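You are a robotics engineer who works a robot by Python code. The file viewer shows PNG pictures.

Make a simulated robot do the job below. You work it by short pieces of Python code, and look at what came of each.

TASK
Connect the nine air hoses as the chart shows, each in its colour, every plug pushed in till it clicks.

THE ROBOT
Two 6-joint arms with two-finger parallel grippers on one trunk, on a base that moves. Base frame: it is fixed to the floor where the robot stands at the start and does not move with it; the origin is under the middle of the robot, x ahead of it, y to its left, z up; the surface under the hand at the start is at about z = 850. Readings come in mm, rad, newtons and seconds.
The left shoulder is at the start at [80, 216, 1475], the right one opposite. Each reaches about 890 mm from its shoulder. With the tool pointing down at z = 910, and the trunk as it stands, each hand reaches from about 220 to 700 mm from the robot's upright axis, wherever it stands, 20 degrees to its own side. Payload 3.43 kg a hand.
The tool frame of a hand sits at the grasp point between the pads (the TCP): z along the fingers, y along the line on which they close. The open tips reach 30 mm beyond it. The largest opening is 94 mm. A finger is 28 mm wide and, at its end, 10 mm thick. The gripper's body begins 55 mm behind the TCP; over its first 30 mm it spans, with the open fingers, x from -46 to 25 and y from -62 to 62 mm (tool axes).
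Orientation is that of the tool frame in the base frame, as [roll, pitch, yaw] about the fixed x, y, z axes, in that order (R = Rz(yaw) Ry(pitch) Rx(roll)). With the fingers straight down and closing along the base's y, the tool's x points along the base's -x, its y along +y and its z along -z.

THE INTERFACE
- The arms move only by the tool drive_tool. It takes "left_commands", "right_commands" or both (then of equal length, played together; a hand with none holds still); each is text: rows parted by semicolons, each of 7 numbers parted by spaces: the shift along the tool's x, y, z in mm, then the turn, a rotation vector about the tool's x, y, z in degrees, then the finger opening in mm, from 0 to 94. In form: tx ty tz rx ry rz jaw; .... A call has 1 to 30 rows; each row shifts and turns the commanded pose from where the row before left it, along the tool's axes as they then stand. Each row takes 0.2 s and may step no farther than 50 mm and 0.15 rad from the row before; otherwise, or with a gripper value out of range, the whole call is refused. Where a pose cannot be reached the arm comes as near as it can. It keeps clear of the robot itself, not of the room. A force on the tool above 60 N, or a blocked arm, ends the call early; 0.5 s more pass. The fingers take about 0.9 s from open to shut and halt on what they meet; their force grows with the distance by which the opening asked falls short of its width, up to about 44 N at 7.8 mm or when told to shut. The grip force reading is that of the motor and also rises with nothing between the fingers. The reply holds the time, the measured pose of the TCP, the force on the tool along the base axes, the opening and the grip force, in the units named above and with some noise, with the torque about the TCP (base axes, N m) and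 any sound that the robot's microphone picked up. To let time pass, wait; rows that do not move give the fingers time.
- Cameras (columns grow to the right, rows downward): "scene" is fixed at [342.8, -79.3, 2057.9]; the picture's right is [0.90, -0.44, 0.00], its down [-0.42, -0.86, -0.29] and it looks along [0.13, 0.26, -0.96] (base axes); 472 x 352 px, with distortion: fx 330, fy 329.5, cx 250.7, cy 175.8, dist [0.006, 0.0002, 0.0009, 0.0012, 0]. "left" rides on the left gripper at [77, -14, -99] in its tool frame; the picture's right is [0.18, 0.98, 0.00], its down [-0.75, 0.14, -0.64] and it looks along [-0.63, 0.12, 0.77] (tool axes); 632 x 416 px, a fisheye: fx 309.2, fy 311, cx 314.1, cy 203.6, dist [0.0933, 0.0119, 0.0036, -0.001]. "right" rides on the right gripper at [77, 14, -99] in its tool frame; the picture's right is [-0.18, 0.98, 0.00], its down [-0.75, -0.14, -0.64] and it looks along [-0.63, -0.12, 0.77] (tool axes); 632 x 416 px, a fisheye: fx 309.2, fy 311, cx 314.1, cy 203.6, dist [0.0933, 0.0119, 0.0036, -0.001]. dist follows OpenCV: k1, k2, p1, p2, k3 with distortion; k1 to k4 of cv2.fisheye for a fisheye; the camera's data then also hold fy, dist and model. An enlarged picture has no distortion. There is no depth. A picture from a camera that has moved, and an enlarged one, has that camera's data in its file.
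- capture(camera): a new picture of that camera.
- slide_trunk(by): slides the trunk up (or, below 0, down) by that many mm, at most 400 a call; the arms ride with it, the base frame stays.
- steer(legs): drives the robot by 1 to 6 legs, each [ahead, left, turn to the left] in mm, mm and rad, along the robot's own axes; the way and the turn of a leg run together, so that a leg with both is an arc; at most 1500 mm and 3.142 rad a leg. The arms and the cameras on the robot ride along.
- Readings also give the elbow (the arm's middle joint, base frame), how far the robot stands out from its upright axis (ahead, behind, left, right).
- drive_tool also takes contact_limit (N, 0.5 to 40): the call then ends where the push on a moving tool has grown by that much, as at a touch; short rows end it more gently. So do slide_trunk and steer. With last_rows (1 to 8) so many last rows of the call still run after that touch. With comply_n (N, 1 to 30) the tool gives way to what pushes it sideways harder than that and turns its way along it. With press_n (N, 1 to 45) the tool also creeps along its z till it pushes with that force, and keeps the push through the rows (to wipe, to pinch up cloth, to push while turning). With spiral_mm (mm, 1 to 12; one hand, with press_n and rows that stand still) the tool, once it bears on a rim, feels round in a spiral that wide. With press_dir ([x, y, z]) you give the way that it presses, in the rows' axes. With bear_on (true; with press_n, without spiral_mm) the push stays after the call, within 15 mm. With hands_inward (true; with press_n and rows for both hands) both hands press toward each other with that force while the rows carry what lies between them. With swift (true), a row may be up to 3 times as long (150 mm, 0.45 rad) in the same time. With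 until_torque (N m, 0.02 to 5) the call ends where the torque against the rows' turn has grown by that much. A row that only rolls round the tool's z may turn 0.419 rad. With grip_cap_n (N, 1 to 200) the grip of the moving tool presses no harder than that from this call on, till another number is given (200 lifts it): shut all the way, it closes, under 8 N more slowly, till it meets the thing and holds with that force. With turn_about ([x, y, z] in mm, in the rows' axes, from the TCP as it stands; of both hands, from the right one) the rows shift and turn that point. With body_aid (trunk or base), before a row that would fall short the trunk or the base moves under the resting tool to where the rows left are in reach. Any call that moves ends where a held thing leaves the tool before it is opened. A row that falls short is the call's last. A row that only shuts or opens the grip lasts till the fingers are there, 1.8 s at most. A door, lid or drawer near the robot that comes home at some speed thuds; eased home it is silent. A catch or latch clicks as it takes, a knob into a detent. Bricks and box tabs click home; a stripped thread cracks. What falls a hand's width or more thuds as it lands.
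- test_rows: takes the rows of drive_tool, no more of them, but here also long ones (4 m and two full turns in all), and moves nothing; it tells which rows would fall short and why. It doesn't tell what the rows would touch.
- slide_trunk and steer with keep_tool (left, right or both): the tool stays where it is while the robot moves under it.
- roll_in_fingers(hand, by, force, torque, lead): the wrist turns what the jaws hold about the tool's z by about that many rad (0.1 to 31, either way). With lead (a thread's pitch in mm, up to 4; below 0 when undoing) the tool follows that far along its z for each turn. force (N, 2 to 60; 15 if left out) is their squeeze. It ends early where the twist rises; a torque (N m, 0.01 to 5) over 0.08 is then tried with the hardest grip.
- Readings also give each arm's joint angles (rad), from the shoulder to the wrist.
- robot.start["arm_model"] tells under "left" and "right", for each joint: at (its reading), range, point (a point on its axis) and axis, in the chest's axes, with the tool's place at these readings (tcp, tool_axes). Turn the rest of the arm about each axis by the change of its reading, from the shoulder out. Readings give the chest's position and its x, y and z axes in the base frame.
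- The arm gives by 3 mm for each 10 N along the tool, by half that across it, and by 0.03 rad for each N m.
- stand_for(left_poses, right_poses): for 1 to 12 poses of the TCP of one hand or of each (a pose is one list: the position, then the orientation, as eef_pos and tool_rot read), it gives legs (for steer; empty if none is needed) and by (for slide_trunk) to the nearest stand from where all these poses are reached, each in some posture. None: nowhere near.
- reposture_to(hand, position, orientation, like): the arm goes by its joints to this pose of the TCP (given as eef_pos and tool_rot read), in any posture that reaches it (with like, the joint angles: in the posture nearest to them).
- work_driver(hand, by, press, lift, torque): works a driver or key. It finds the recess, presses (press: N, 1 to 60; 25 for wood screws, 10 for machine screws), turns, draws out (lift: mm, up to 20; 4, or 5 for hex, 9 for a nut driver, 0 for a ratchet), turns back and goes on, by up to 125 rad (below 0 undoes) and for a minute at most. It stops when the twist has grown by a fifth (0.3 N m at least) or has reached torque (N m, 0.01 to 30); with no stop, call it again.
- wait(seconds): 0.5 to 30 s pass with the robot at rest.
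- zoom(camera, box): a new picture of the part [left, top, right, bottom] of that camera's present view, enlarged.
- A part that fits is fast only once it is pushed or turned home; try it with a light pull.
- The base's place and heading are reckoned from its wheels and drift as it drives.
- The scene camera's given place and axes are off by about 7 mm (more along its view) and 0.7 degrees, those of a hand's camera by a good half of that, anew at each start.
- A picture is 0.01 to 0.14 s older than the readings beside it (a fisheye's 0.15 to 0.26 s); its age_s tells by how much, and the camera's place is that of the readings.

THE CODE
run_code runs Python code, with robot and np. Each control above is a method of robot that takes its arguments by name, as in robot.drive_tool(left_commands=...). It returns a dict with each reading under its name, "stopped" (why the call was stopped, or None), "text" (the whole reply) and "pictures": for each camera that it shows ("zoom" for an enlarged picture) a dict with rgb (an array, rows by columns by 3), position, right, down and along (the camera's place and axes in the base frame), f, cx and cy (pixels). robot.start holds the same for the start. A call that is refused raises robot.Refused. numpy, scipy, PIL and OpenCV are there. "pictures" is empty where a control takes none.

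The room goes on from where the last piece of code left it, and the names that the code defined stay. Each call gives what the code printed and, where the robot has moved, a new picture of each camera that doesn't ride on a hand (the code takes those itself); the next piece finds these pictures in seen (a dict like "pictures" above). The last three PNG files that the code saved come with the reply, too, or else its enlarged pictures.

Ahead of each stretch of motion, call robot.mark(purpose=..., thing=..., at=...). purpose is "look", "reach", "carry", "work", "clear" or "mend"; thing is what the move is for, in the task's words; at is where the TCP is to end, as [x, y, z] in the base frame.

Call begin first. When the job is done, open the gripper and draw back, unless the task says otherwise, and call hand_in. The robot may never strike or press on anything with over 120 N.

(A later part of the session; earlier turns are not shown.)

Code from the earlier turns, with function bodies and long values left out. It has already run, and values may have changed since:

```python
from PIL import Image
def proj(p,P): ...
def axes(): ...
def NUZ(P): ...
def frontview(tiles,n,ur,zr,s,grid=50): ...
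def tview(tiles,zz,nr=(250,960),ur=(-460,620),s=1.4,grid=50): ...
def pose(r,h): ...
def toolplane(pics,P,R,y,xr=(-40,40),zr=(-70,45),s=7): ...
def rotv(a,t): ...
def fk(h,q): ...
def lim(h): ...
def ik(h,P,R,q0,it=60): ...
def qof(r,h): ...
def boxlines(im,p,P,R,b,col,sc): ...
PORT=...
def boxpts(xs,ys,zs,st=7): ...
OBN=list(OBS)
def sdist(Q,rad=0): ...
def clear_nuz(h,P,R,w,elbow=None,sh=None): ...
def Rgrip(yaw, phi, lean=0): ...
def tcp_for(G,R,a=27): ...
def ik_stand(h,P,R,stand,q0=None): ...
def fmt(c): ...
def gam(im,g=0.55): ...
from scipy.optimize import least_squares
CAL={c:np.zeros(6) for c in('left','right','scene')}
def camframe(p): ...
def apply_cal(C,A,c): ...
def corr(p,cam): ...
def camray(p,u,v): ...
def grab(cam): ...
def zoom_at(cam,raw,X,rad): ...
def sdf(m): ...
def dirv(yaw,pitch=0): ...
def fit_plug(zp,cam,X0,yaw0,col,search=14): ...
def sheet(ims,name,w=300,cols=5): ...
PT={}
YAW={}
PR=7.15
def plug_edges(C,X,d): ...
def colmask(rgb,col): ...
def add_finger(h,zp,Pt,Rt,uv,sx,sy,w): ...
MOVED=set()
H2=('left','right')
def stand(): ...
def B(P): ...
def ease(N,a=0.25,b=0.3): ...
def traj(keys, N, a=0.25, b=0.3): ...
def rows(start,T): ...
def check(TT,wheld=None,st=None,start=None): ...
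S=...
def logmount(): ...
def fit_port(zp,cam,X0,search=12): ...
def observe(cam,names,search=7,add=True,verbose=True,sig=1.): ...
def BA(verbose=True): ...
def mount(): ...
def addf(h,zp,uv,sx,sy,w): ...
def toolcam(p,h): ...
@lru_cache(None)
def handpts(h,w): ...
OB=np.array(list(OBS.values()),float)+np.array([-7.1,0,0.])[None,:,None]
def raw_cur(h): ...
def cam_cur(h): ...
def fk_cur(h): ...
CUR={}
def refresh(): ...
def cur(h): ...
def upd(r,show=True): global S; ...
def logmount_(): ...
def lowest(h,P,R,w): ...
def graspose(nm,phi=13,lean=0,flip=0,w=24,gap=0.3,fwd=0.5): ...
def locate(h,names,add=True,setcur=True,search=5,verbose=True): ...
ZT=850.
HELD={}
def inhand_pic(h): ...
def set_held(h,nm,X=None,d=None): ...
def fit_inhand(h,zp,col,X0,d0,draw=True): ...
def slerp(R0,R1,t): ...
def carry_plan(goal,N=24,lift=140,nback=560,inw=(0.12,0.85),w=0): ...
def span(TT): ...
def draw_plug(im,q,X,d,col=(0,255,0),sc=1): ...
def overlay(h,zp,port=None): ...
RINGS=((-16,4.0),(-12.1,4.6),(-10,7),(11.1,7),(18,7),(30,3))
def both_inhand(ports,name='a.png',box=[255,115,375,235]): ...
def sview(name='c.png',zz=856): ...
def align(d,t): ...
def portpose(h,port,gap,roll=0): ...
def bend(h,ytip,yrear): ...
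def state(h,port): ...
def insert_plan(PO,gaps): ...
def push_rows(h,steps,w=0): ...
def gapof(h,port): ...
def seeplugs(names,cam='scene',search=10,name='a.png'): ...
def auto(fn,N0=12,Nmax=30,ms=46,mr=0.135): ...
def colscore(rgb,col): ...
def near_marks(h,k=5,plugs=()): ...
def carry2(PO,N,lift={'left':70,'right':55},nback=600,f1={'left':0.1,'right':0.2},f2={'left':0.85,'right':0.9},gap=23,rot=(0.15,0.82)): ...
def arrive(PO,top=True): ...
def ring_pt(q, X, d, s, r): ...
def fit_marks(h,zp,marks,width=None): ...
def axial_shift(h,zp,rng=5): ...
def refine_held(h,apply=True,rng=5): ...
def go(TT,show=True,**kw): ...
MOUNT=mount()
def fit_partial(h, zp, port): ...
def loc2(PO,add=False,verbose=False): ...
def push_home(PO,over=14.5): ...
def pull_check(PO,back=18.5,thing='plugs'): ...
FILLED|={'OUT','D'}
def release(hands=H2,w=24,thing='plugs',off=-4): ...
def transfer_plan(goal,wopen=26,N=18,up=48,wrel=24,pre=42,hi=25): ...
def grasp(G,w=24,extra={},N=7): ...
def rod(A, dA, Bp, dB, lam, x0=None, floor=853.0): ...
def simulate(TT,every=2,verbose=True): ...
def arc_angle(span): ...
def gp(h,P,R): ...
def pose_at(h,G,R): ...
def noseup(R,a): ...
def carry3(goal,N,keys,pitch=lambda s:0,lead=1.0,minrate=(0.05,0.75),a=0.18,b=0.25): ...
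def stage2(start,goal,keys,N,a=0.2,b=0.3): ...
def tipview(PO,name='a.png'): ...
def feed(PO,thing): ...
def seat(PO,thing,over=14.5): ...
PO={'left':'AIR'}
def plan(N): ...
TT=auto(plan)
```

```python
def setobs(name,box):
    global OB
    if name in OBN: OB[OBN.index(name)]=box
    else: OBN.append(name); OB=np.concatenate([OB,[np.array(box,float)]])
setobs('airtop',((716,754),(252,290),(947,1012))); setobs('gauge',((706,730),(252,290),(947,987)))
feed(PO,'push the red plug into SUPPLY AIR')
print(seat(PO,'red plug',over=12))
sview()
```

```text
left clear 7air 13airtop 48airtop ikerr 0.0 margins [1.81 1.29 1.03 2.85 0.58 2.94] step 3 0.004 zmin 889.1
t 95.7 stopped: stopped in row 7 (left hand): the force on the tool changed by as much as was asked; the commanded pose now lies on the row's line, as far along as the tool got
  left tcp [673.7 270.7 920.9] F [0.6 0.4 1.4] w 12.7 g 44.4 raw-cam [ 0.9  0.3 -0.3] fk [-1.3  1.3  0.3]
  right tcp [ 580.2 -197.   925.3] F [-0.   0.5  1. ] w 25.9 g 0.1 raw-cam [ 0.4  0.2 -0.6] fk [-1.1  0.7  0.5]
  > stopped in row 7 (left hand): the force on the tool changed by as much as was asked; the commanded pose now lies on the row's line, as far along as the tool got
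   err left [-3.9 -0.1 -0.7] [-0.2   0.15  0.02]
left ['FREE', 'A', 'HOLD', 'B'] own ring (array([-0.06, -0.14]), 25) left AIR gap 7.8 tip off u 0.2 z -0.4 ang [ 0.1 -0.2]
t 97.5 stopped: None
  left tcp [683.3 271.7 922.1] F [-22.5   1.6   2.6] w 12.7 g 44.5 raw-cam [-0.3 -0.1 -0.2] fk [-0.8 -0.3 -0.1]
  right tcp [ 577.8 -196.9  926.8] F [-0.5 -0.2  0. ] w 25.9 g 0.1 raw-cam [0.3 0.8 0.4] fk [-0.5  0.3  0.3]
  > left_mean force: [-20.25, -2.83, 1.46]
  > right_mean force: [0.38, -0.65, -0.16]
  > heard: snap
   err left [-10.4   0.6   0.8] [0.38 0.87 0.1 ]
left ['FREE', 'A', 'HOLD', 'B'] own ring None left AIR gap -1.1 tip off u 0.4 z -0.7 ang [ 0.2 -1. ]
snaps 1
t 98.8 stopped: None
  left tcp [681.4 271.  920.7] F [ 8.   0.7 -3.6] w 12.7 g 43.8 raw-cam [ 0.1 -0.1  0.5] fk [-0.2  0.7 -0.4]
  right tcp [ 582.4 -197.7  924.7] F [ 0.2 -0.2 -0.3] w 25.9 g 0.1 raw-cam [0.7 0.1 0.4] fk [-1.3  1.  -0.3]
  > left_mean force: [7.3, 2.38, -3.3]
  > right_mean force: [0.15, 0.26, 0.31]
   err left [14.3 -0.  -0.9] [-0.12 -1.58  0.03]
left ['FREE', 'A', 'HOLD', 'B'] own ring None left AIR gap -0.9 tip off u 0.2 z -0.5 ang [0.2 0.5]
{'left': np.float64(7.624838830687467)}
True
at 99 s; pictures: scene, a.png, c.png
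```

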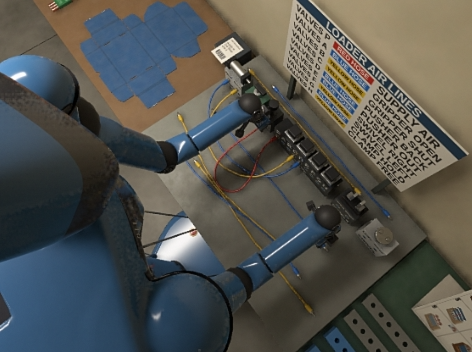

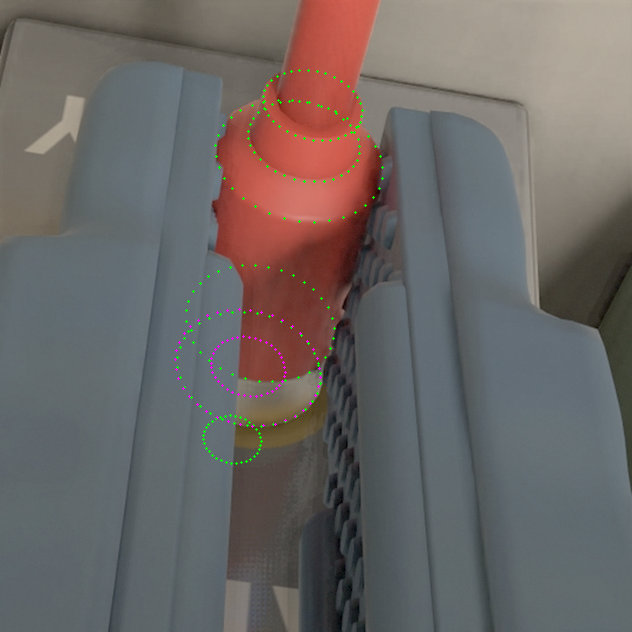

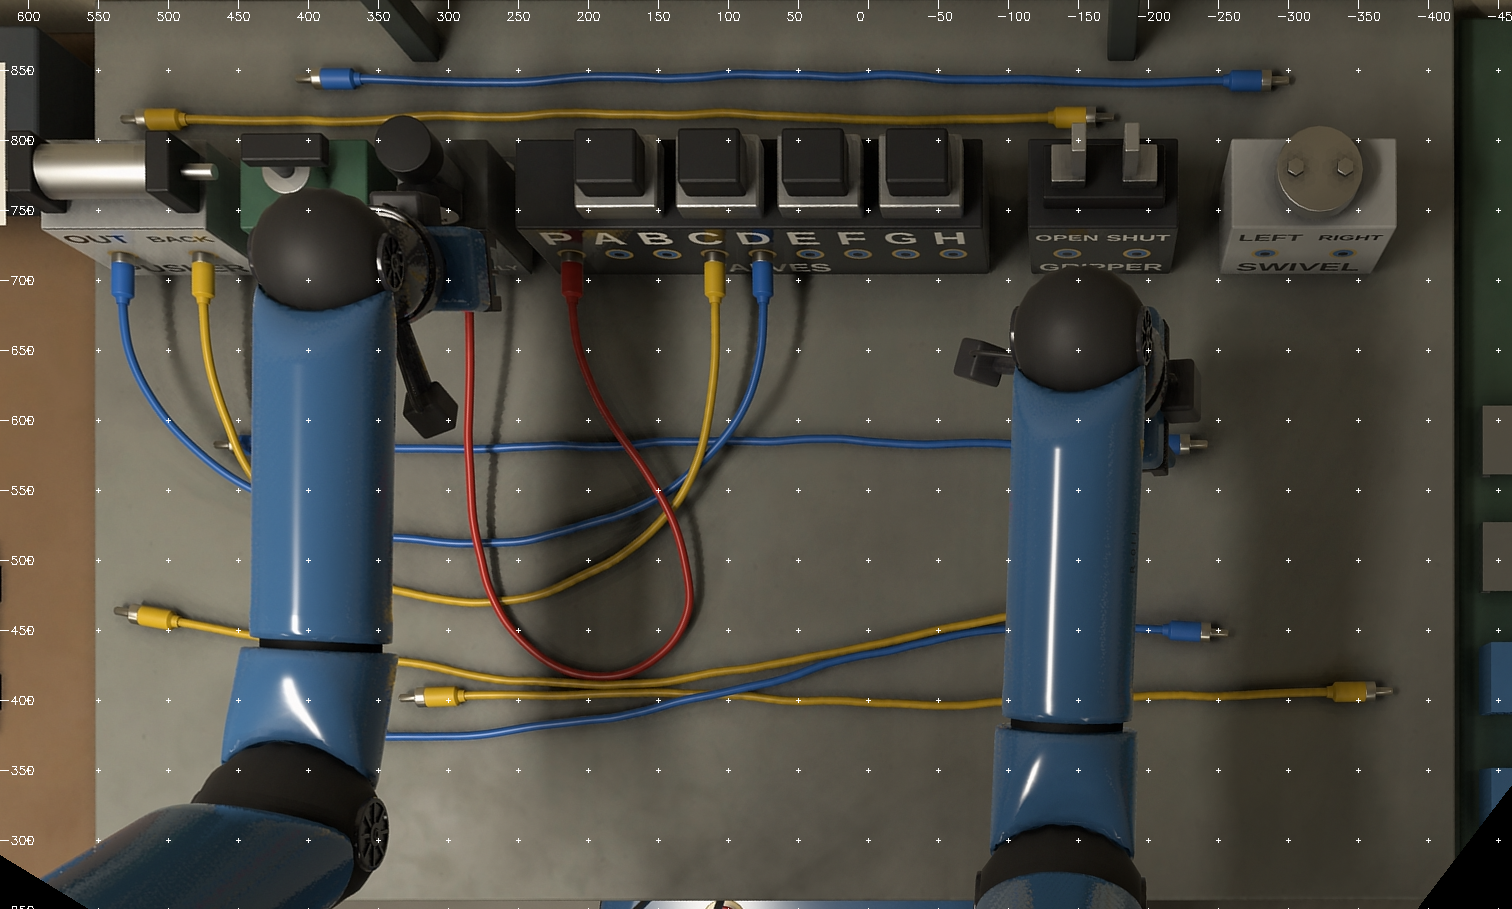

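```python
release(('left',),thing='red plug')
ob,ims=locate('right',['5R','8R','OPEN','SHUT','LEFT','RIGHT'],add=False)
PT['xL']=np.array([584,35,857.1]); YAW['xL']=np.radians(90)
def grasp_rows(h,nm,N,w=24,**kw):
    P,R=graspose(nm,w=w,**kw); P0_,R0_=cur(h)
    return traj([(0,P0_,R0_,S[h+'_gripper_width']),(0.6,P-16*R[:,2],R,w),(1,P,R,w)],N,0.1,0.45)
def after_grasp(G,extra={}):
    ims=[]
    for h,nm in G.items():
        MOVED.add(nm); mk=near_marks(h,4,extra.get(h,())); ob,_=locate(h,mk,add=False,verbose=False); print(h,[o['name'] for o in ob],cur(h)[0].round(1),'low',round(lowest(h,*cur(h),14),1))
        set_held(h,nm); ims.append(refine_held(h))
    Image.fromarray(np.hstack(ims)).save('a.png')
TT=auto(lambda N:transfer_plan({'left':graspose('xL')},N=N,pre=56)); N=len(TT['left'])
YAW['5R']=np.radians(-89.7)
g=grasp_rows('right','5R',8,gap=0.2); TT['right']=[(*cur('right'),26)]*(N-9)+g+[g[-1],(*g[-1][:2],0)]; TT['left']+=[TT['left'][-1]]
assert check(TT)
robot.mark(purpose='reach',thing='plugs of a blue hose (for VALVES G - CLAMP HOLD)',at=B(g[-1][0]))
go(TT); after_grasp({'right':'5R'},{'right':['8R']})
```

```text
t 100.2 stopped: None
  left tcp [682. 271. 920.] F [-0.7 -0.5 -0.2] w 23.5 g 0.1 raw-cam [1.1 0.  0.3] fk [ 0.4 -0.6  0.4]
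  right tcp [ 579.7 -197.9  924.4] F [-0.7 -0.4 -1.2] w 25.9 g 0.0 raw-cam [ 0.8  0.5 -0.5] fk [0.8 0.1 1. ]
  > left_mean force: [-0.09, -0.64, -0.35]
  > right_mean force: [0.26, -0.05, 0.16]
right 5R [ 582.8 -211.6  857.2] d [-0.  -0.2  0. ] yaw -89.9 e 0.09 
right 8R [ 450.  -226.2  857.2] d [ 0.6 -0.1  0. ] yaw -94.2 e 0.14 
right OPEN [ 706.  -142.9  894.2] d [ 0.  -0.7 -1.1] r 7.02 e 1.0 
right SHUT [ 706.  -190.9  894.4] d [ 0.  -0.7 -0.9] r 7.05 e 1.0 
right LEFT [ 706.1 -279.8  894.7] d [ 0.  -1.  -0.6] r 7.10 e 1.0 
right RIGHT [ 706.2 -344.3  913.3] d [  0.  -11.5  18. ] r 6.36 e 0.17 BAD
right vision [ 579.5 -197.5  925.2] minus readings [-0.2  0.4  0.8]
rows 17
left clear 7air 14airtop 53airtop ikerr 0.0 margins [1.16 1.28 0.85 2.62 0.16 0.75] step 32 0.131 zmin 898.3
right clear 100grip 76grip 104griptop ikerr 0.0 margins [1.82 1.22 0.91 2.63 0.3  1.49] step 7 0.002 zmin 850.2
hands apart 10
Traceback (most recent call last):
  File "code60", line 17, in <module>
    assert check(TT)
           ~~~~~^^^^
AssertionError
at 100 s; pictures: scene, 1140_zoom.png, 1141_zoom.png, 1142_zoom.png
```

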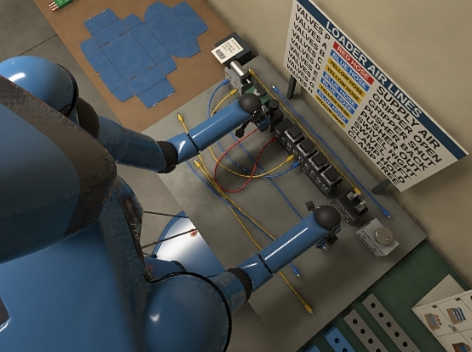

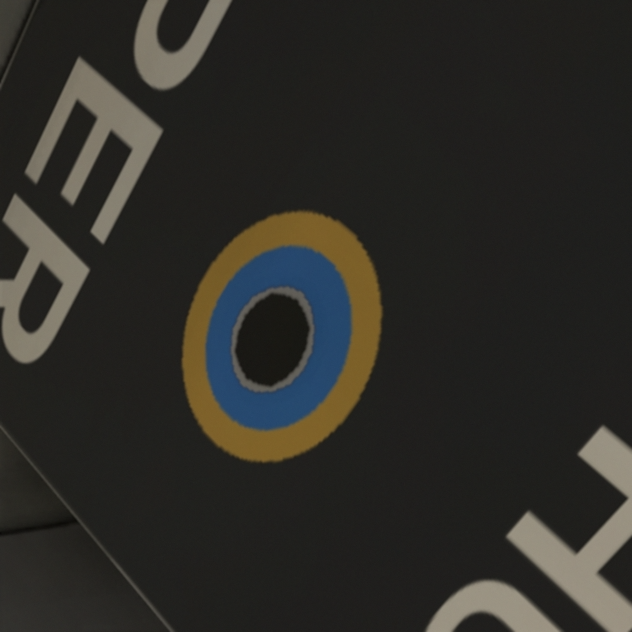

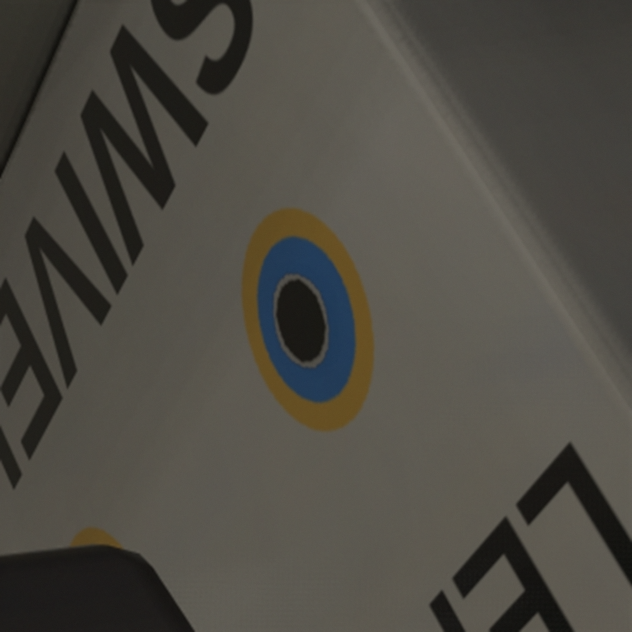

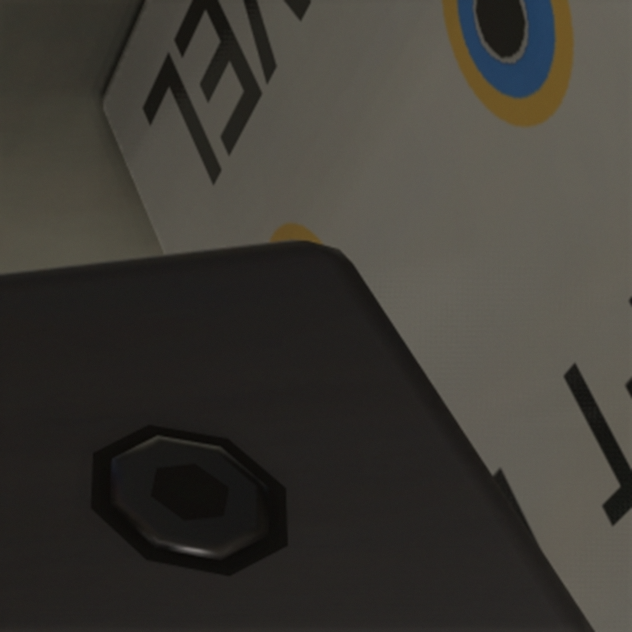

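```python
robot.mark(purpose='reach',thing='right plug of a blue hose (for VALVES G - CLAMP HOLD)',at=B(g[-1][0]))
grasp({'right':('5R',{'gap':0.2})},extra={'right':['8R']})
assert 12<S['right_gripper_width']<14
P0_,R0_=cur('right'); P1=P0_+np.array([-14,-402,50])
def plan(N):
    TT=transfer_plan({'left':graspose('xL')},N=N,pre=56)
    TT['right']=traj([(0,P0_,R0_,0),(0.2,P0_+np.array([-3,-70,35]),None,None),(1,P1,R0_,0)],N,0.25,0.3); return TT
PT['xL'][0]=580
TT=auto(plan,N0=16); assert check(TT)
robot.mark(purpose='work',thing='draw the blue hose out from under the loops',at=B(P1))
go(TT)
im=refine_held('right',apply=False)
PT['5L']=np.array([580,35,857.1]); YAW['5L']=np.radians(91); MOVED.add('5L')
def see_held_target(h,nm,marks,search=12):
    locate(h,marks,add=False,verbose=False); ob,ims=observe(h,[nm],search=search,add=False)
    if ob:
        # ray from the located camera to the table plane
        Pv,Rv=cur(h); Cm,Am=apply_cal(*MOUNT[h],CAL[h]); C=Pv+Rv@Cm; D=Rv@Am@ob[0]['d']; PT[nm]=C+D*(ZT+PR-C[2])/D[2]; YAW[nm]=ob[0]['yaw']; MOVED.add(nm); print(nm,PT[nm].round(1),np.degrees(YAW[nm]).round(1))
    return ob,ims
ob,ims=see_held_target('left','5L',['E','F','A','B'])
sheet(ims+[('r',im)],'a.png',500); sview(); Image.fromarray(np.hstack([grab(h)['rgb'] for h in H2])).save('b.png')
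```

```text
right clear 100grip 76grip 104griptop ikerr 0.0 margins [1.82 1.22 0.94 2.63 0.32 1.49] step 8 0.003 zmin 850.2
t 102.6 stopped: None
  left tcp [681.8 271.  920. ] F [0.  0.2 0.6] w 23.5 g 0.1 raw-cam [1.1 0.  0.3] fk [ 0.1 -0.6 -0.2]
  right tcp [ 583.  -205.7  882.8] F [-1.2 -0.9  1.1] w 12.8 g 43.4 raw-cam [ 0.   0.1 -0.4] fk [ 1.6 -0.6 -0.3]
  > left_mean force: [-0.05, 0.16, -0.01]
  > right_mean force: [-0.08, 0.05, 0.95]
   err right [0.2 0.3 0.2] [-0.02 -0.    0.03]
right ['SHUT', 'LEFT', '8R'] [ 583.4 -206.1  882.6] low 850.2
right holds 5R [ 0.64  0.   25.93] phi 13.0
right axial shift 0.25 (contrast 0.86)
rows 17
left clear 7air 14airtop 53airtop ikerr 0.0 margins [1.16 1.28 0.85 2.62 0.15 0.75] step 32 0.131 zmin 898.3
right clear 105grip 76grip 104griptop ikerr 0.0 margins [1.02 1.23 0.74 2.64 0.38 1.51] step 32 0.0 zmin 853.1
hands apart 240
t 106.5 stopped: None
  left tcp [579.7  17.5 939.4] F [ 0.1 -0.7  0.3] w 25.6 g 0.1 raw-cam [-0.3 -1.   0.5] fk [ 0.7 -1.7 -0.1]
  right tcp [ 568.3 -608.1  932.5] F [ 0.   0.  -0.6] w 12.8 g 44.2 raw-cam [ 0.8 -0.3  0.4] fk [ 1.  -0.9 -0.2]
   err left [-0.3  0.5  2.1] [0.02 0.15 0.18]
   err right [-1.1  0.1 -0. ] [-0.03 -0.02 -0.09]
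right axial shift 0.05 (contrast 0.82)
left 5L [581.6  28.9 857.1] d [ 1.6 -6.1  0. ] yaw 88.0 e 0.14 
5L [581.6  28.6 857.2] 88.0
at 106 s; pictures: scene, a.png, c.png, b.png
```

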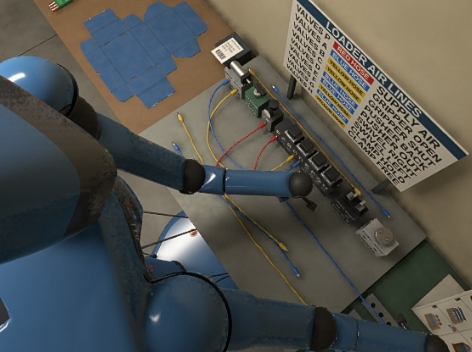

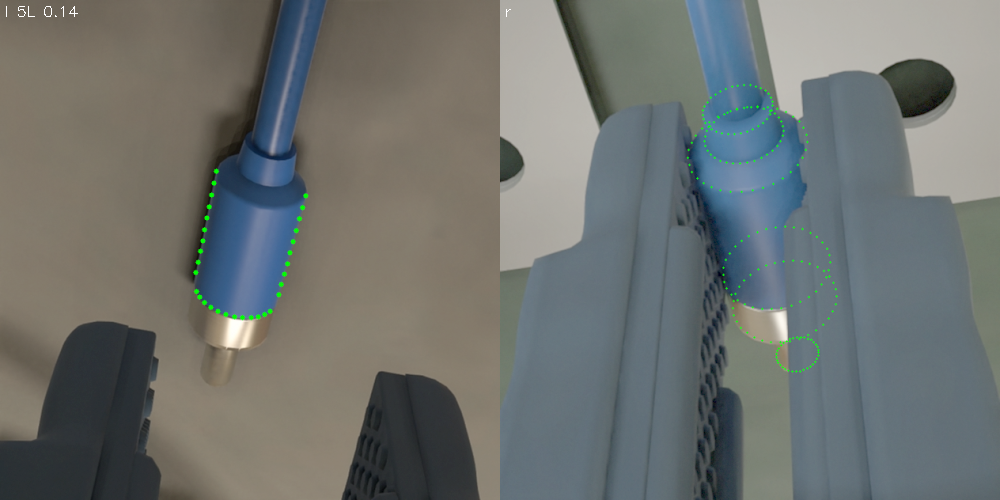

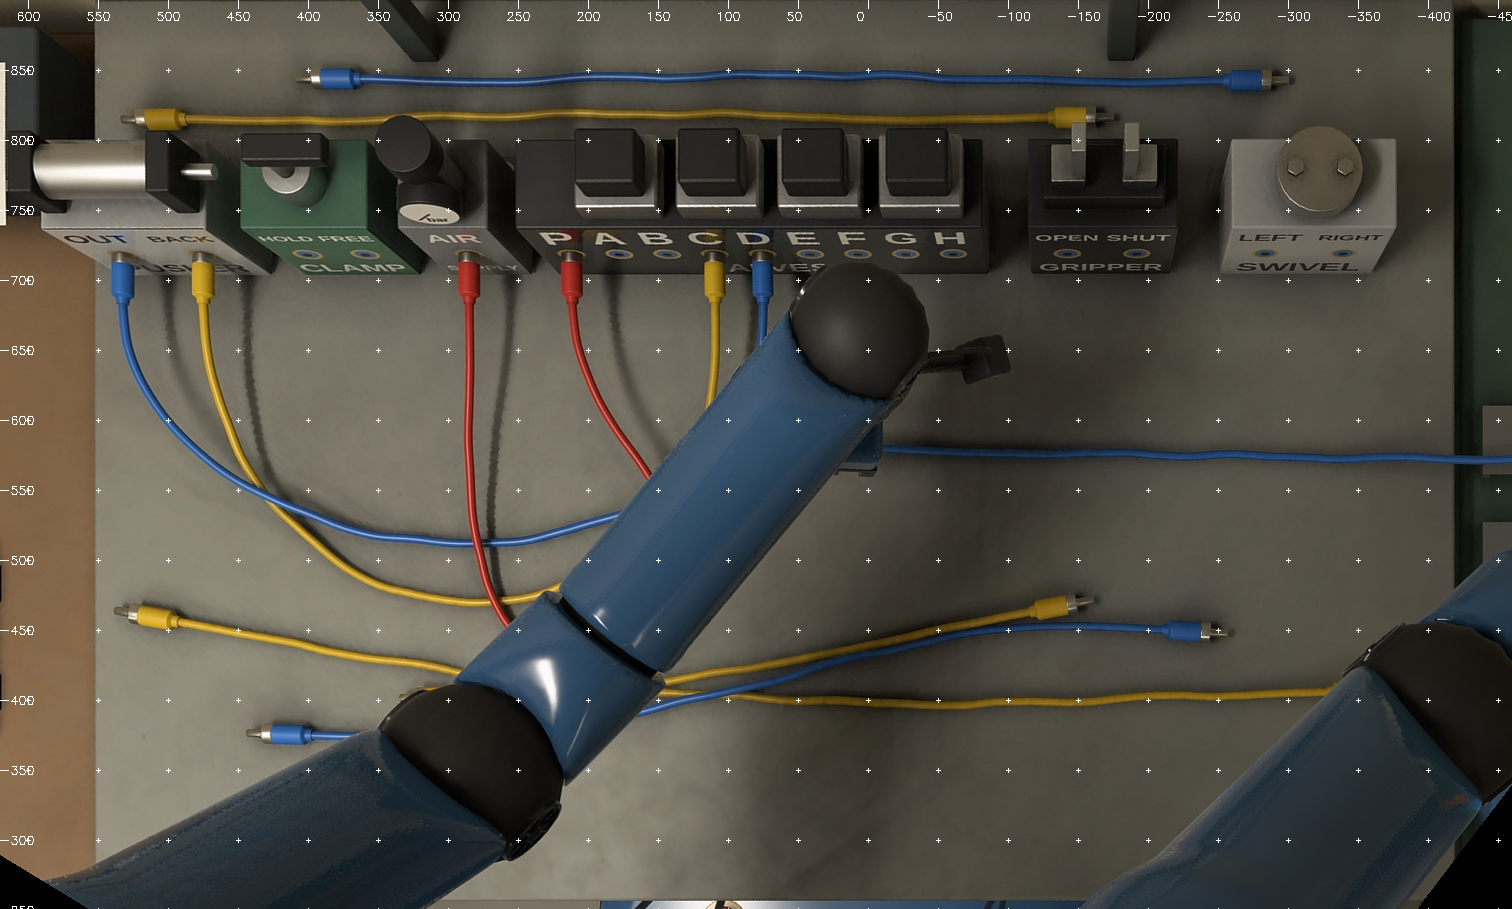

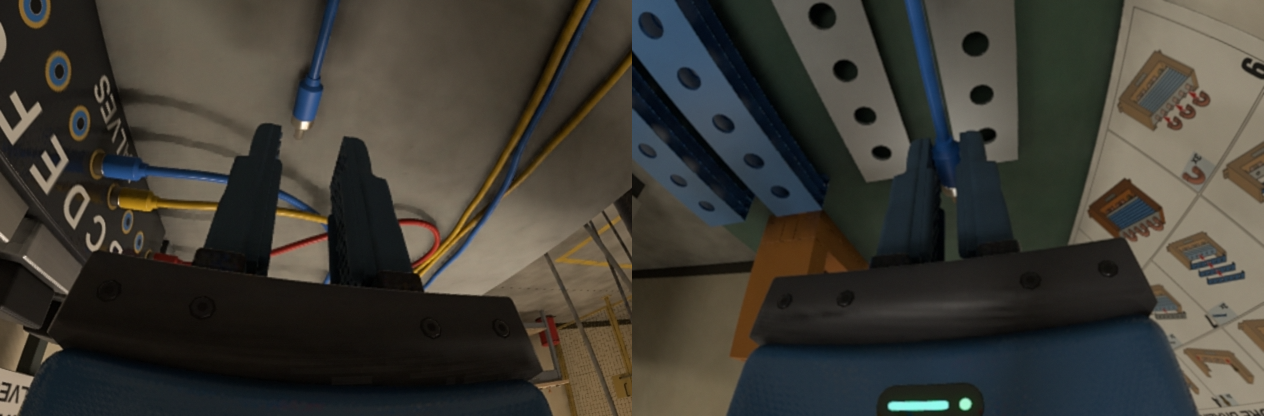

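```python
robot.mark(purpose='reach',thing='left plug of the blue hose',at=B(graspose('5L')[0]))
grasp({'left':('5L',{'gap':0.2})},N=8)
assert 12<S['left_gripper_width']<14
PO={'left':'HOLD','right':'G'}; goal={h:portpose(h,PO[h],23) for h in H2}
def arc_keys(goal,top=1075,ntop=615,f=((0.2,0.55,0.86),(0.1,0.58,0.98),(0.2,0.6,0.96)),z1=975,z3=945,n1=0.4):
    keys={}
    for h,ff in(('left',f[1]),('right',f[2])):
        G0=gp(h,*cur(h)); G1=gp(h,*goal[h]); u=lambda x:G0[1]+x*(G1[1]-G0[1])
        keys[h]=[(f[0][0],(G0[0]+n1*(ntop-G0[0]),u(ff[0]),max(z1,G0[2]+75))),(f[0][1],(ntop,u(ff[1]),top)),(f[0][2],(G1[0]-20,u(ff[2]),z3))]
    return keys
TT=auto(lambda N:carry3(goal,N,arc_keys(goal,f=((0.2,0.55,0.86),(0.12,0.7,0.99),(0.19,0.68,0.97))),pitch=lambda s:22*np.sin(np.pi*min(1,s/0.97))**1.5,a=0.15,b=0.22),N0=24,ms=45,mr=0.146)
ok=check(TT); o=simulate(TT,2)
```

```text
left clear 101valves 77valves 102sol2 ikerr 0.0 margins [1.17 1.56 0.99 2.68 0.26 0.75] step 12 0.01 zmin 850.2
t 108.7 stopped: None
  left tcp [582.1  22.7 883. ] F [0.  0.2 1.2] w 12.6 g 44.3 raw-cam [-0.7  0.2 -0.1] fk [-0.7 -1.2 -0.4]
  right tcp [ 568.6 -607.7  932.6] F [ 0.4 -0.6  0. ] w 12.8 g 43.6 raw-cam [ 0.9 -0.2  0.3] fk [ 1.8 -0.8  0.2]
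  > left_mean force: [-0.32, 0.32, 0.45]
  > right_mean force: [0.35, -0.35, -0.4]
   err left [ 0.7 -0.5  0.5] [ 0.11 -0.01  0.12]
left ['E'] [581.6  23.6 882.8] low 850.4
left holds 5L [ 0.91  0.   26.09] phi 13.1
left axial shift 0.10 (contrast 1.03)
rows 25
left clear 26clamp 31cyl 64clamptop ikerr 0.0 margins [1.15 1.1  0.33 2.34 0.18 0.88] step 36 0.134 zmin 857.4
right clear 26valves 30sol2 69sol2 ikerr 0.0 margins [1.01 1.09 0.31 2.69 0.38 2.4 ] step 44 0.136 zmin 888.3
hands apart 234
0 span 608 far [ 559. -411.  861.] low [ 561. -293.  853.] ['pitch  -3.7 yaw  -1.2', 'pitch  -8.6 yaw   1.4']
2 span 586 far [ 538. -318.  855.] low [ 539. -247.  852.] ['pitch  -7.7 yaw  -3.0', 'pitch  -9.7 yaw   3.0']
4 span 559 far [ 536. -278.  866.] low [ 537. -231.  861.] ['pitch  -9.6 yaw  -6.9', 'pitch -10.2 yaw   7.0']
6 span 535 far [ 527. -204.  882.] low [ 527. -181.  881.] ['pitch  -9.5 yaw  -8.7', 'pitch  -9.7 yaw   8.8']
8 span 516 far [ 527. -136.  905.] low [ 527. -112.  903.] ['pitch  -9.4 yaw  -9.2', 'pitch  -9.4 yaw   9.3']
10 span 501 far [529. -39. 921.] low [529. -39. 921.] ['pitch  -9.6 yaw  -9.2', 'pitch  -9.6 yaw   9.2']
12 span 484 far [529.  23. 927.] low [529.  23. 927.] ['pitch -10.4 yaw  -9.1', 'pitch -10.4 yaw   9.0']
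14 span 466 far [527.  74. 910.] low [527.  74. 910.] ['pitch -11.9 yaw  -9.5', 'pitch -11.8 yaw   9.5']
16 span 451 far [524. 122. 871.] low [524. 122. 871.] ['pitch -13.6 yaw -11.0', 'pitch -13.6 yaw  11.0']
18 span 434 far [495. 157. 852.] low [495. 157. 852.] ['pitch -11.6 yaw  -8.5', 'pitch -11.6 yaw   8.5']
20 span 421 far [474. 170. 852.] low [474. 170. 852.] ['pitch  -9.7 yaw  -6.8', 'pitch  -9.7 yaw   6.8']
22 span 414 far [470. 175. 853.] low [474. 222. 853.] ['pitch  -8.2 yaw  -6.2', 'pitch  -8.2 yaw   6.2']
24 span 413 far [470. 176. 853.] low [475. 129. 853.] ['pitch  -7.4 yaw  -6.1', 'pitch  -7.4 yaw   6.1']
at 109 s; pictures: scene, a.png
```

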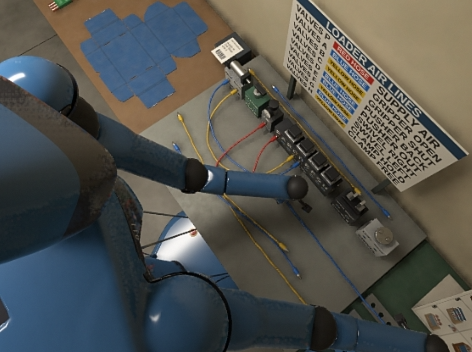

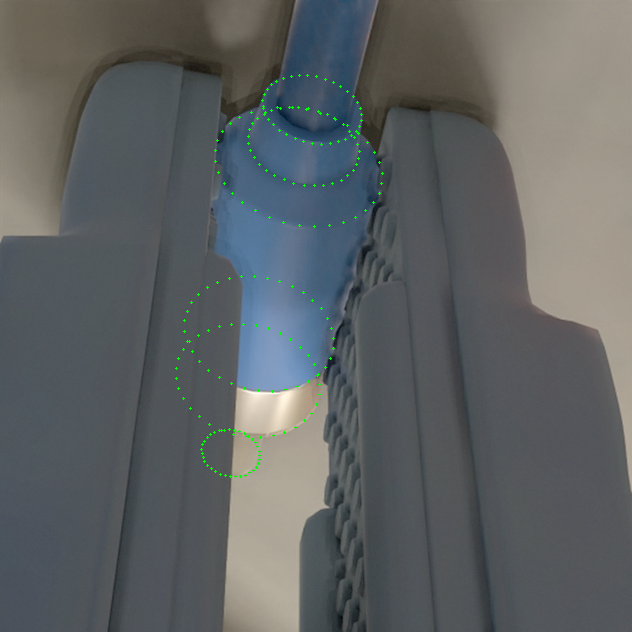

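```python
TT=auto(lambda N:carry3(goal,N,arc_keys(goal,top=1060,ntop=585,f=((0.2,0.55,0.86),(0.12,0.72,0.99),(0.19,0.7,0.98)),z3=942),pitch=lambda s:18*np.sin(np.pi*min(1,s/0.97))**1.5,a=0.15,b=0.22),N0=24,ms=45,mr=0.146)
ok=check(TT); o=simulate(TT,3); assert ok
robot.mark(purpose='carry',thing='blue hose to CLAMP HOLD and VALVES G',at=B(TT['left'][-1][0]))
go(TT)
def arrive(PO,top=True):
    for h in PO: refine_held(h)
    loc2(PO,add=True); both_inhand(PO,'a.png'); tipview(PO,'b.png')
    if top: sview()
arrive(PO)
```

```text
rows 25
left clear 26clamp 31cyl 64clamptop ikerr 0.0 margins [1.15 1.03 0.28 2.39 0.16 0.88] step 36 0.13 zmin 857.6
right clear 26valves 30sol2 69sol2 ikerr 0.0 margins [1.01 1.03 0.28 2.71 0.34 2.4 ] step 45 0.133 zmin 888.3
hands apart 231
0 span 608 far [ 559. -411.  861.] low [ 560. -293.  853.] ['pitch  -3.7 yaw  -1.2', 'pitch  -8.6 yaw   1.4']
3 span 572 far [ 535. -323.  864.] low [ 536. -229.  853.] ['pitch  -9.6 yaw  -6.0', 'pitch -10.7 yaw   6.1']
6 span 534 far [ 510. -203.  881.] low [ 510. -180.  880.] ['pitch -10.2 yaw  -8.5', 'pitch -10.4 yaw   8.6']
9 span 506 far [501. -93. 906.] low [501. -69. 904.] ['pitch -10.4 yaw  -9.0', 'pitch -10.5 yaw   9.1']
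12 span 480 far [495.  33. 914.] low [495.  33. 914.] ['pitch -11.4 yaw  -8.8', 'pitch -11.4 yaw   8.8']
15 span 451 far [498. 107. 880.] low [498. 107. 880.] ['pitch -13.4 yaw  -9.7', 'pitch -13.4 yaw   9.6']
18 span 427 far [483. 161. 852.] low [483. 161. 852.] ['pitch -11.3 yaw  -7.8', 'pitch -11.3 yaw   7.8']
21 span 415 far [470. 174. 853.] low [470. 174. 853.] ['pitch  -8.9 yaw  -6.3', 'pitch  -8.9 yaw   6.3']
24 span 413 far [470. 176. 853.] low [475. 223. 853.] ['pitch  -7.4 yaw  -6.1', 'pitch  -7.4 yaw   6.1']
t 114.2 stopped: None
  left tcp [661.4 381.4 919.7] F [-0.3  0.3 -0.4] w 12.6 g 43.5 raw-cam [ 0.6 -0.8 -0.4] fk [-0.8 -0.6 -0.3]
  right tcp [659.1 -28.3 920.8] F [ 0.1 -0.1 -1.1] w 12.8 g 44.7 raw-cam [ 1.  -0.7 -0.5] fk [ 0.7 -2.3  0.8]
   err left [ 2.3 -1.1 -1.2] [-0.27 -0.08 -0.24]
   err right [-0.2  2.1  0.1] [ 0.31  0.01 -0.16]
left axial shift -0.15 (contrast 1.20)
right axial shift 0.05 (contrast 1.09)
left [] own ring (array([0.53, 0.54]), 34) left HOLD gap 20.8 tip off u -2.0 z -1.7 ang [-0.2  0.1]
right ['E', 'OPEN', 'SHUT', 'B', 'A'] own ring (array([ 0.2 , -0.17]), 33) right G gap 22.8 tip off u 1.0 z 1.0 ang [-0.1  0.1]
left px per mm 14.3
right px per mm 14.3
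at 114 s; pictures: scene, a.png, b.png, c.png
```

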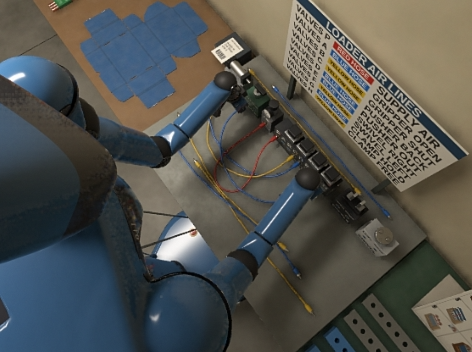

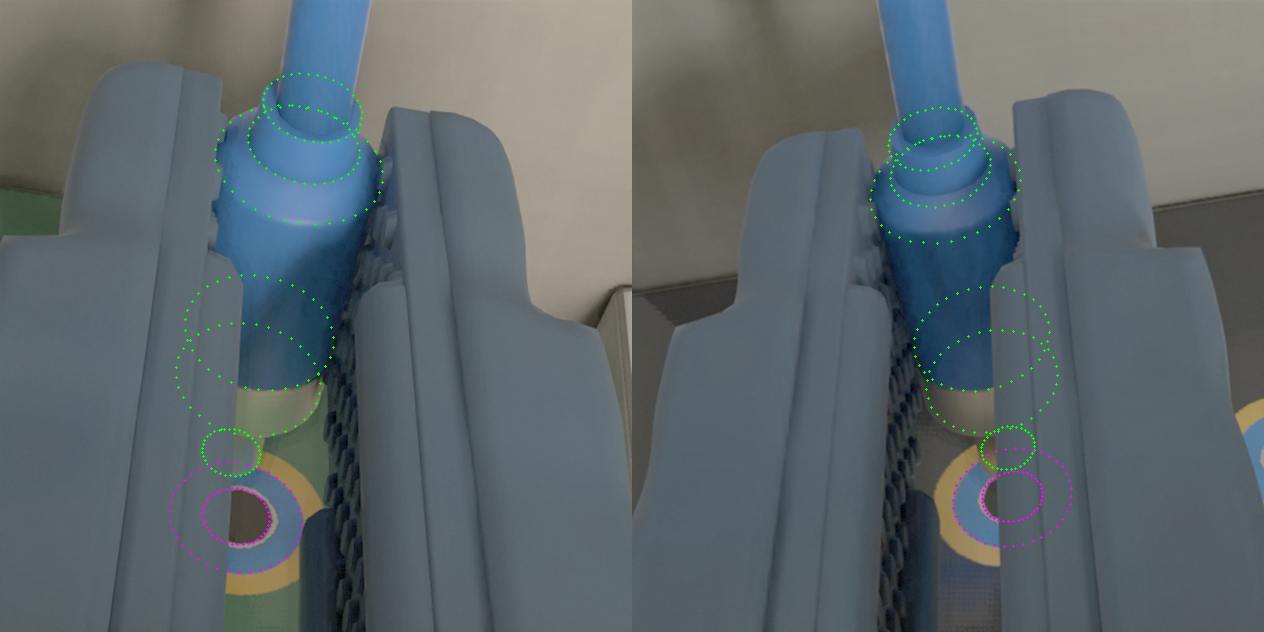

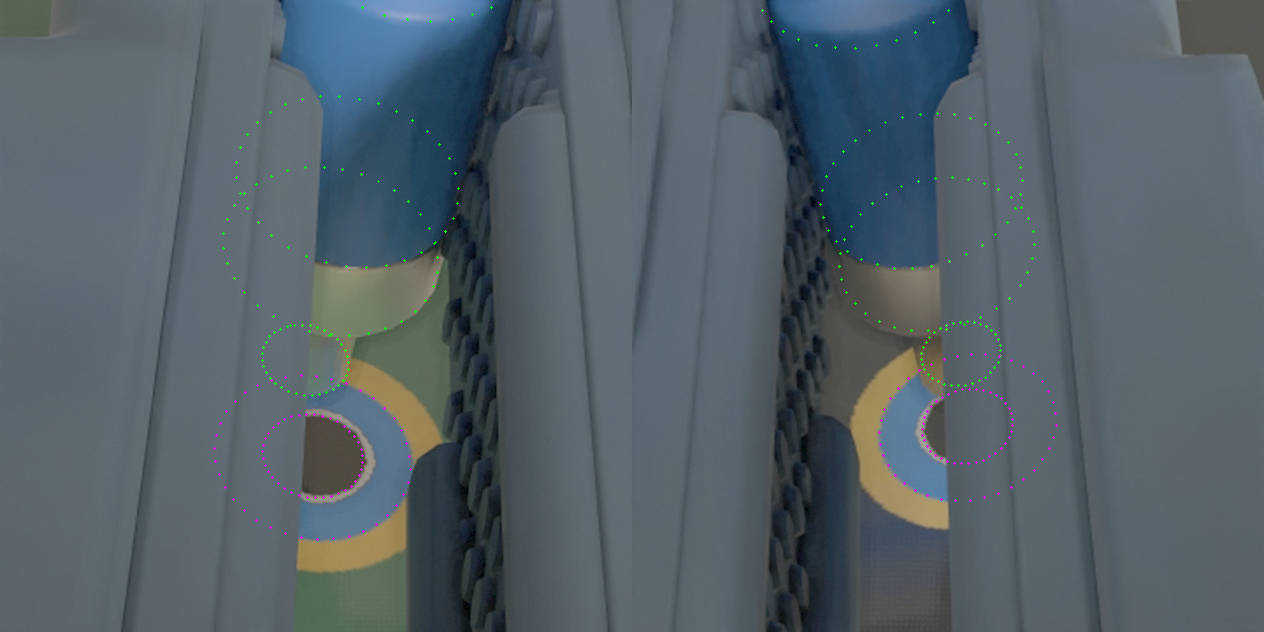

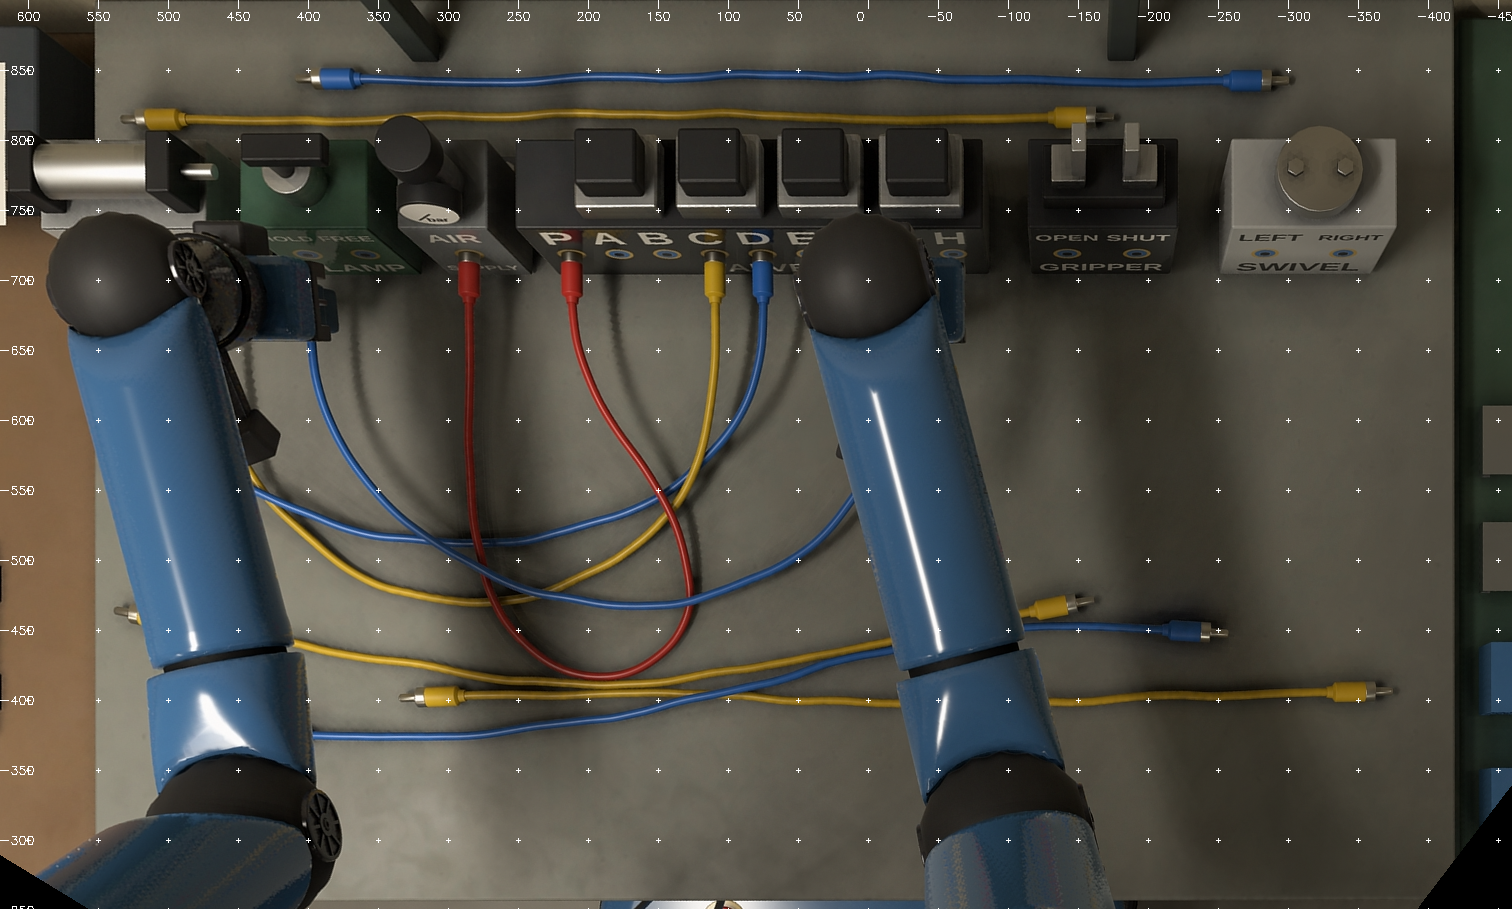

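```python
def refit_pitch(h,zp,dv):
    # dv: {ring s: seen minus modelled row, in pixels} at the ring's point nearest the camera
    q=toolcam(zp,h); X0,d0=HELD[h]['X'],HELD[h]['d']; rad=dict(RINGS); a0=np.arctan2(d0[2],-d0[0])
    tgt={s:proj(q,ring_pt(q,X0,d0,s,rad[s]))[1]+v for s,v in dv.items()}
    def un(x): return X0+np.array([x[0],0,x[1]]),np.array([-np.cos(a0+x[2]),d0[1],np.sin(a0+x[2])])
    def res(x):
        X,d=un(x); return [(proj(q,ring_pt(q,X,d,s,rad[s]))[1]-t)/1.5 for s,t in tgt.items()]+[(x[0]*d0[0]+x[1]*d0[2])/0.3,(x[0]*d0[2]-x[1]*d0[0])/2]
    s=least_squares(res,[0,0,0]); X,d=un(s.x); print(h,'shift',s.x[:2].round(2),'pitch',np.degrees(s.x[2]).round(1),np.round(s.fun,1)); HELD[h].update(X=X,d=d/np.linalg.norm(d))
zp=robot.zoom(camera='right',box=[255,115,375,235])['pictures']['zoom']
refit_pitch('right',zp,{-16:-14,-12.1:-14,-10:-13,11.1:0,18:3,30:5})
bend('left',0.3,0); bend('right',-0.3,0)
loc2(PO); both_inhand(PO,'a.png')
```

```text
right shift [0.21 0.49] pitch -3.4 [-0.   1.   0.2 -1.5 -1.3  1.7 -0.3  0.3]
left [] own ring (array([ 0., -0.]), 34) left HOLD gap 20.8 tip off u -1.7 z -1.7 ang [0.2 0.1]
right ['E', 'OPEN', 'SHUT', 'B', 'A'] own ring (array([ 0.2 , -0.17]), 33) right G gap 22.9 tip off u 0.7 z 2.4 ang [-0.5  3.5]
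at 114 s; pictures: a.png
```

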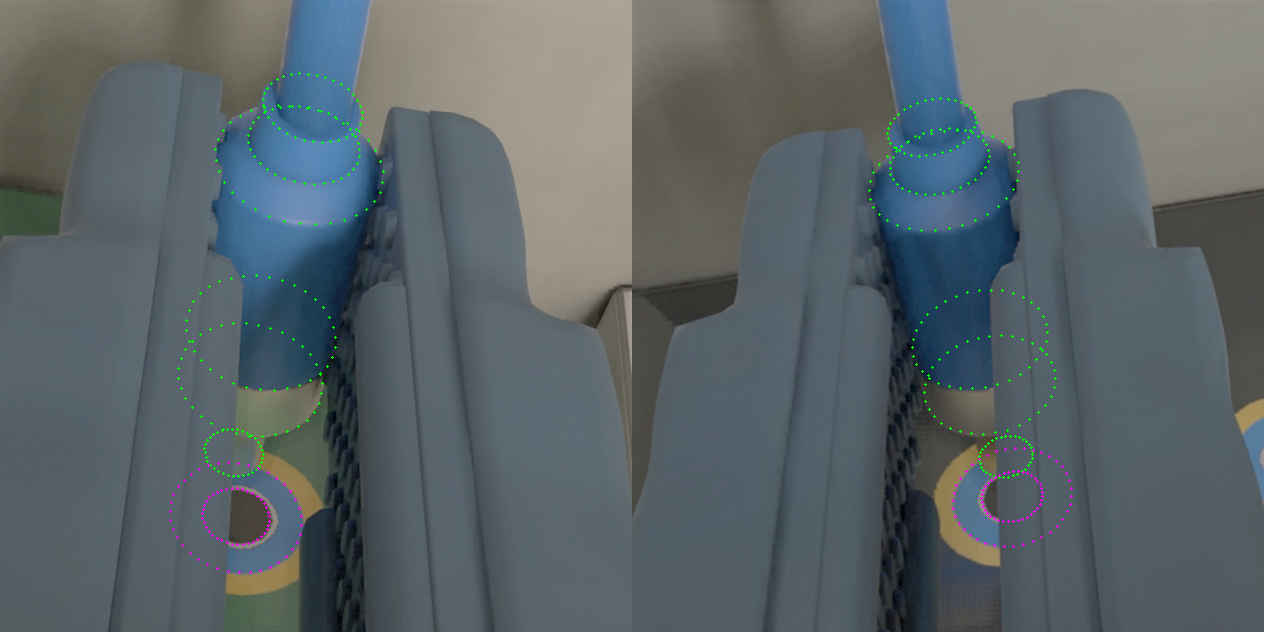

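```python
setobs('sol2',((718,756),(-70,165),(947,994)))
def loc2(PO,add=False,verbose=False):
    for h in PO:
        u=PT[PO[h]][1]; names=sorted([n for n in PORT if n not in FILLED and n not in PO.values() and 36<abs(PT[n][1]-u)<260],key=lambda n:abs(PT[n][1]-u))[:5]
        o,i=locate(h,names,add=add,verbose=verbose)
        zp=robot.zoom(camera=h,box=[255,115,375,265])['pictures']['zoom']; fp=fit_partial(h,zp,PO[h])
        if fp and fp[1]>=12: P,R=cur(h); CUR[h]=(P-np.r_[0,fp[0]],R)
        print(h,[x['name'] for x in o],'own ring',None if fp is None else (fp[0].round(2),fp[1]),end=' '); state(h,PO[h])
loc2(PO)
feed(PO,'push the blue plugs into CLAMP HOLD and VALVES G')
print(seat(PO,'blue plugs'))
```

```text
left ['FREE'] own ring (array([0.18, 0.08]), 34) left HOLD gap 21.3 tip off u -1.7 z -1.4 ang [0.2 0. ]
right ['E', 'OPEN', 'SHUT', 'B', 'A'] own ring (array([ 0.21, -0.17]), 33) right G gap 22.9 tip off u 0.7 z 2.4 ang [-0.5  3.5]
left clear 7clamp 12clamptop 47clamptop ikerr 0.0 margins [1.65 1.33 1.07 2.81 0.56 2.78] step 3 0.006 zmin 888.5
right clear 7valves 10sol2 51sol2 ikerr 0.0 margins [1.62 1.39 1.14 2.82 0.51 2.76] step 4 0.062 zmin 889.6
hands apart 319
t 116.0 stopped: stopped in row 7 (right hand): the force on the tool changed by as much as was asked; the commanded pose now lies on the row's line, as far along as the tool got
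  left tcp [671.4 383.7 920.9] F [ 0.7 -0.   0.7] w 12.6 g 44.2 raw-cam [-0.5  0.4  0.7] fk [ 0.1 -1.5 -1.3]
  right tcp [673.  -29.9 921.4] F [0.8 1.  0.6] w 12.8 g 44.0 raw-cam [-0.3 -0.4 -1.7] fk [-0.  -1.6  0.1]
  > stopped in row 7 (right hand): the force on the tool changed by as much as was asked; the commanded pose now lies on the row's line, as far along as the tool got
   err left [-6.9  1.2 -0. ] [-0.24 -0.23  0.22]
   err right [-7.   0.4 -0.1] [-0.01 -0.14  0.02]
left ['FREE'] own ring (array([ 0.29, -0.21]), 27) left HOLD gap 10.1 tip off u 0.4 z 0.3 ang [0.3 0.3]
right ['E', 'OPEN', 'SHUT', 'B', 'A'] own ring (array([ 0.08, -0.05]), 29) right G gap 11.0 tip off u 0.0 z -0.1 ang [0.1 0.1]
not both in the hole {'left': np.float64(10.108757361247399), 'right': np.float64(10.985072030485185)}
False
at 116 s; pictures: scene, a.png
```

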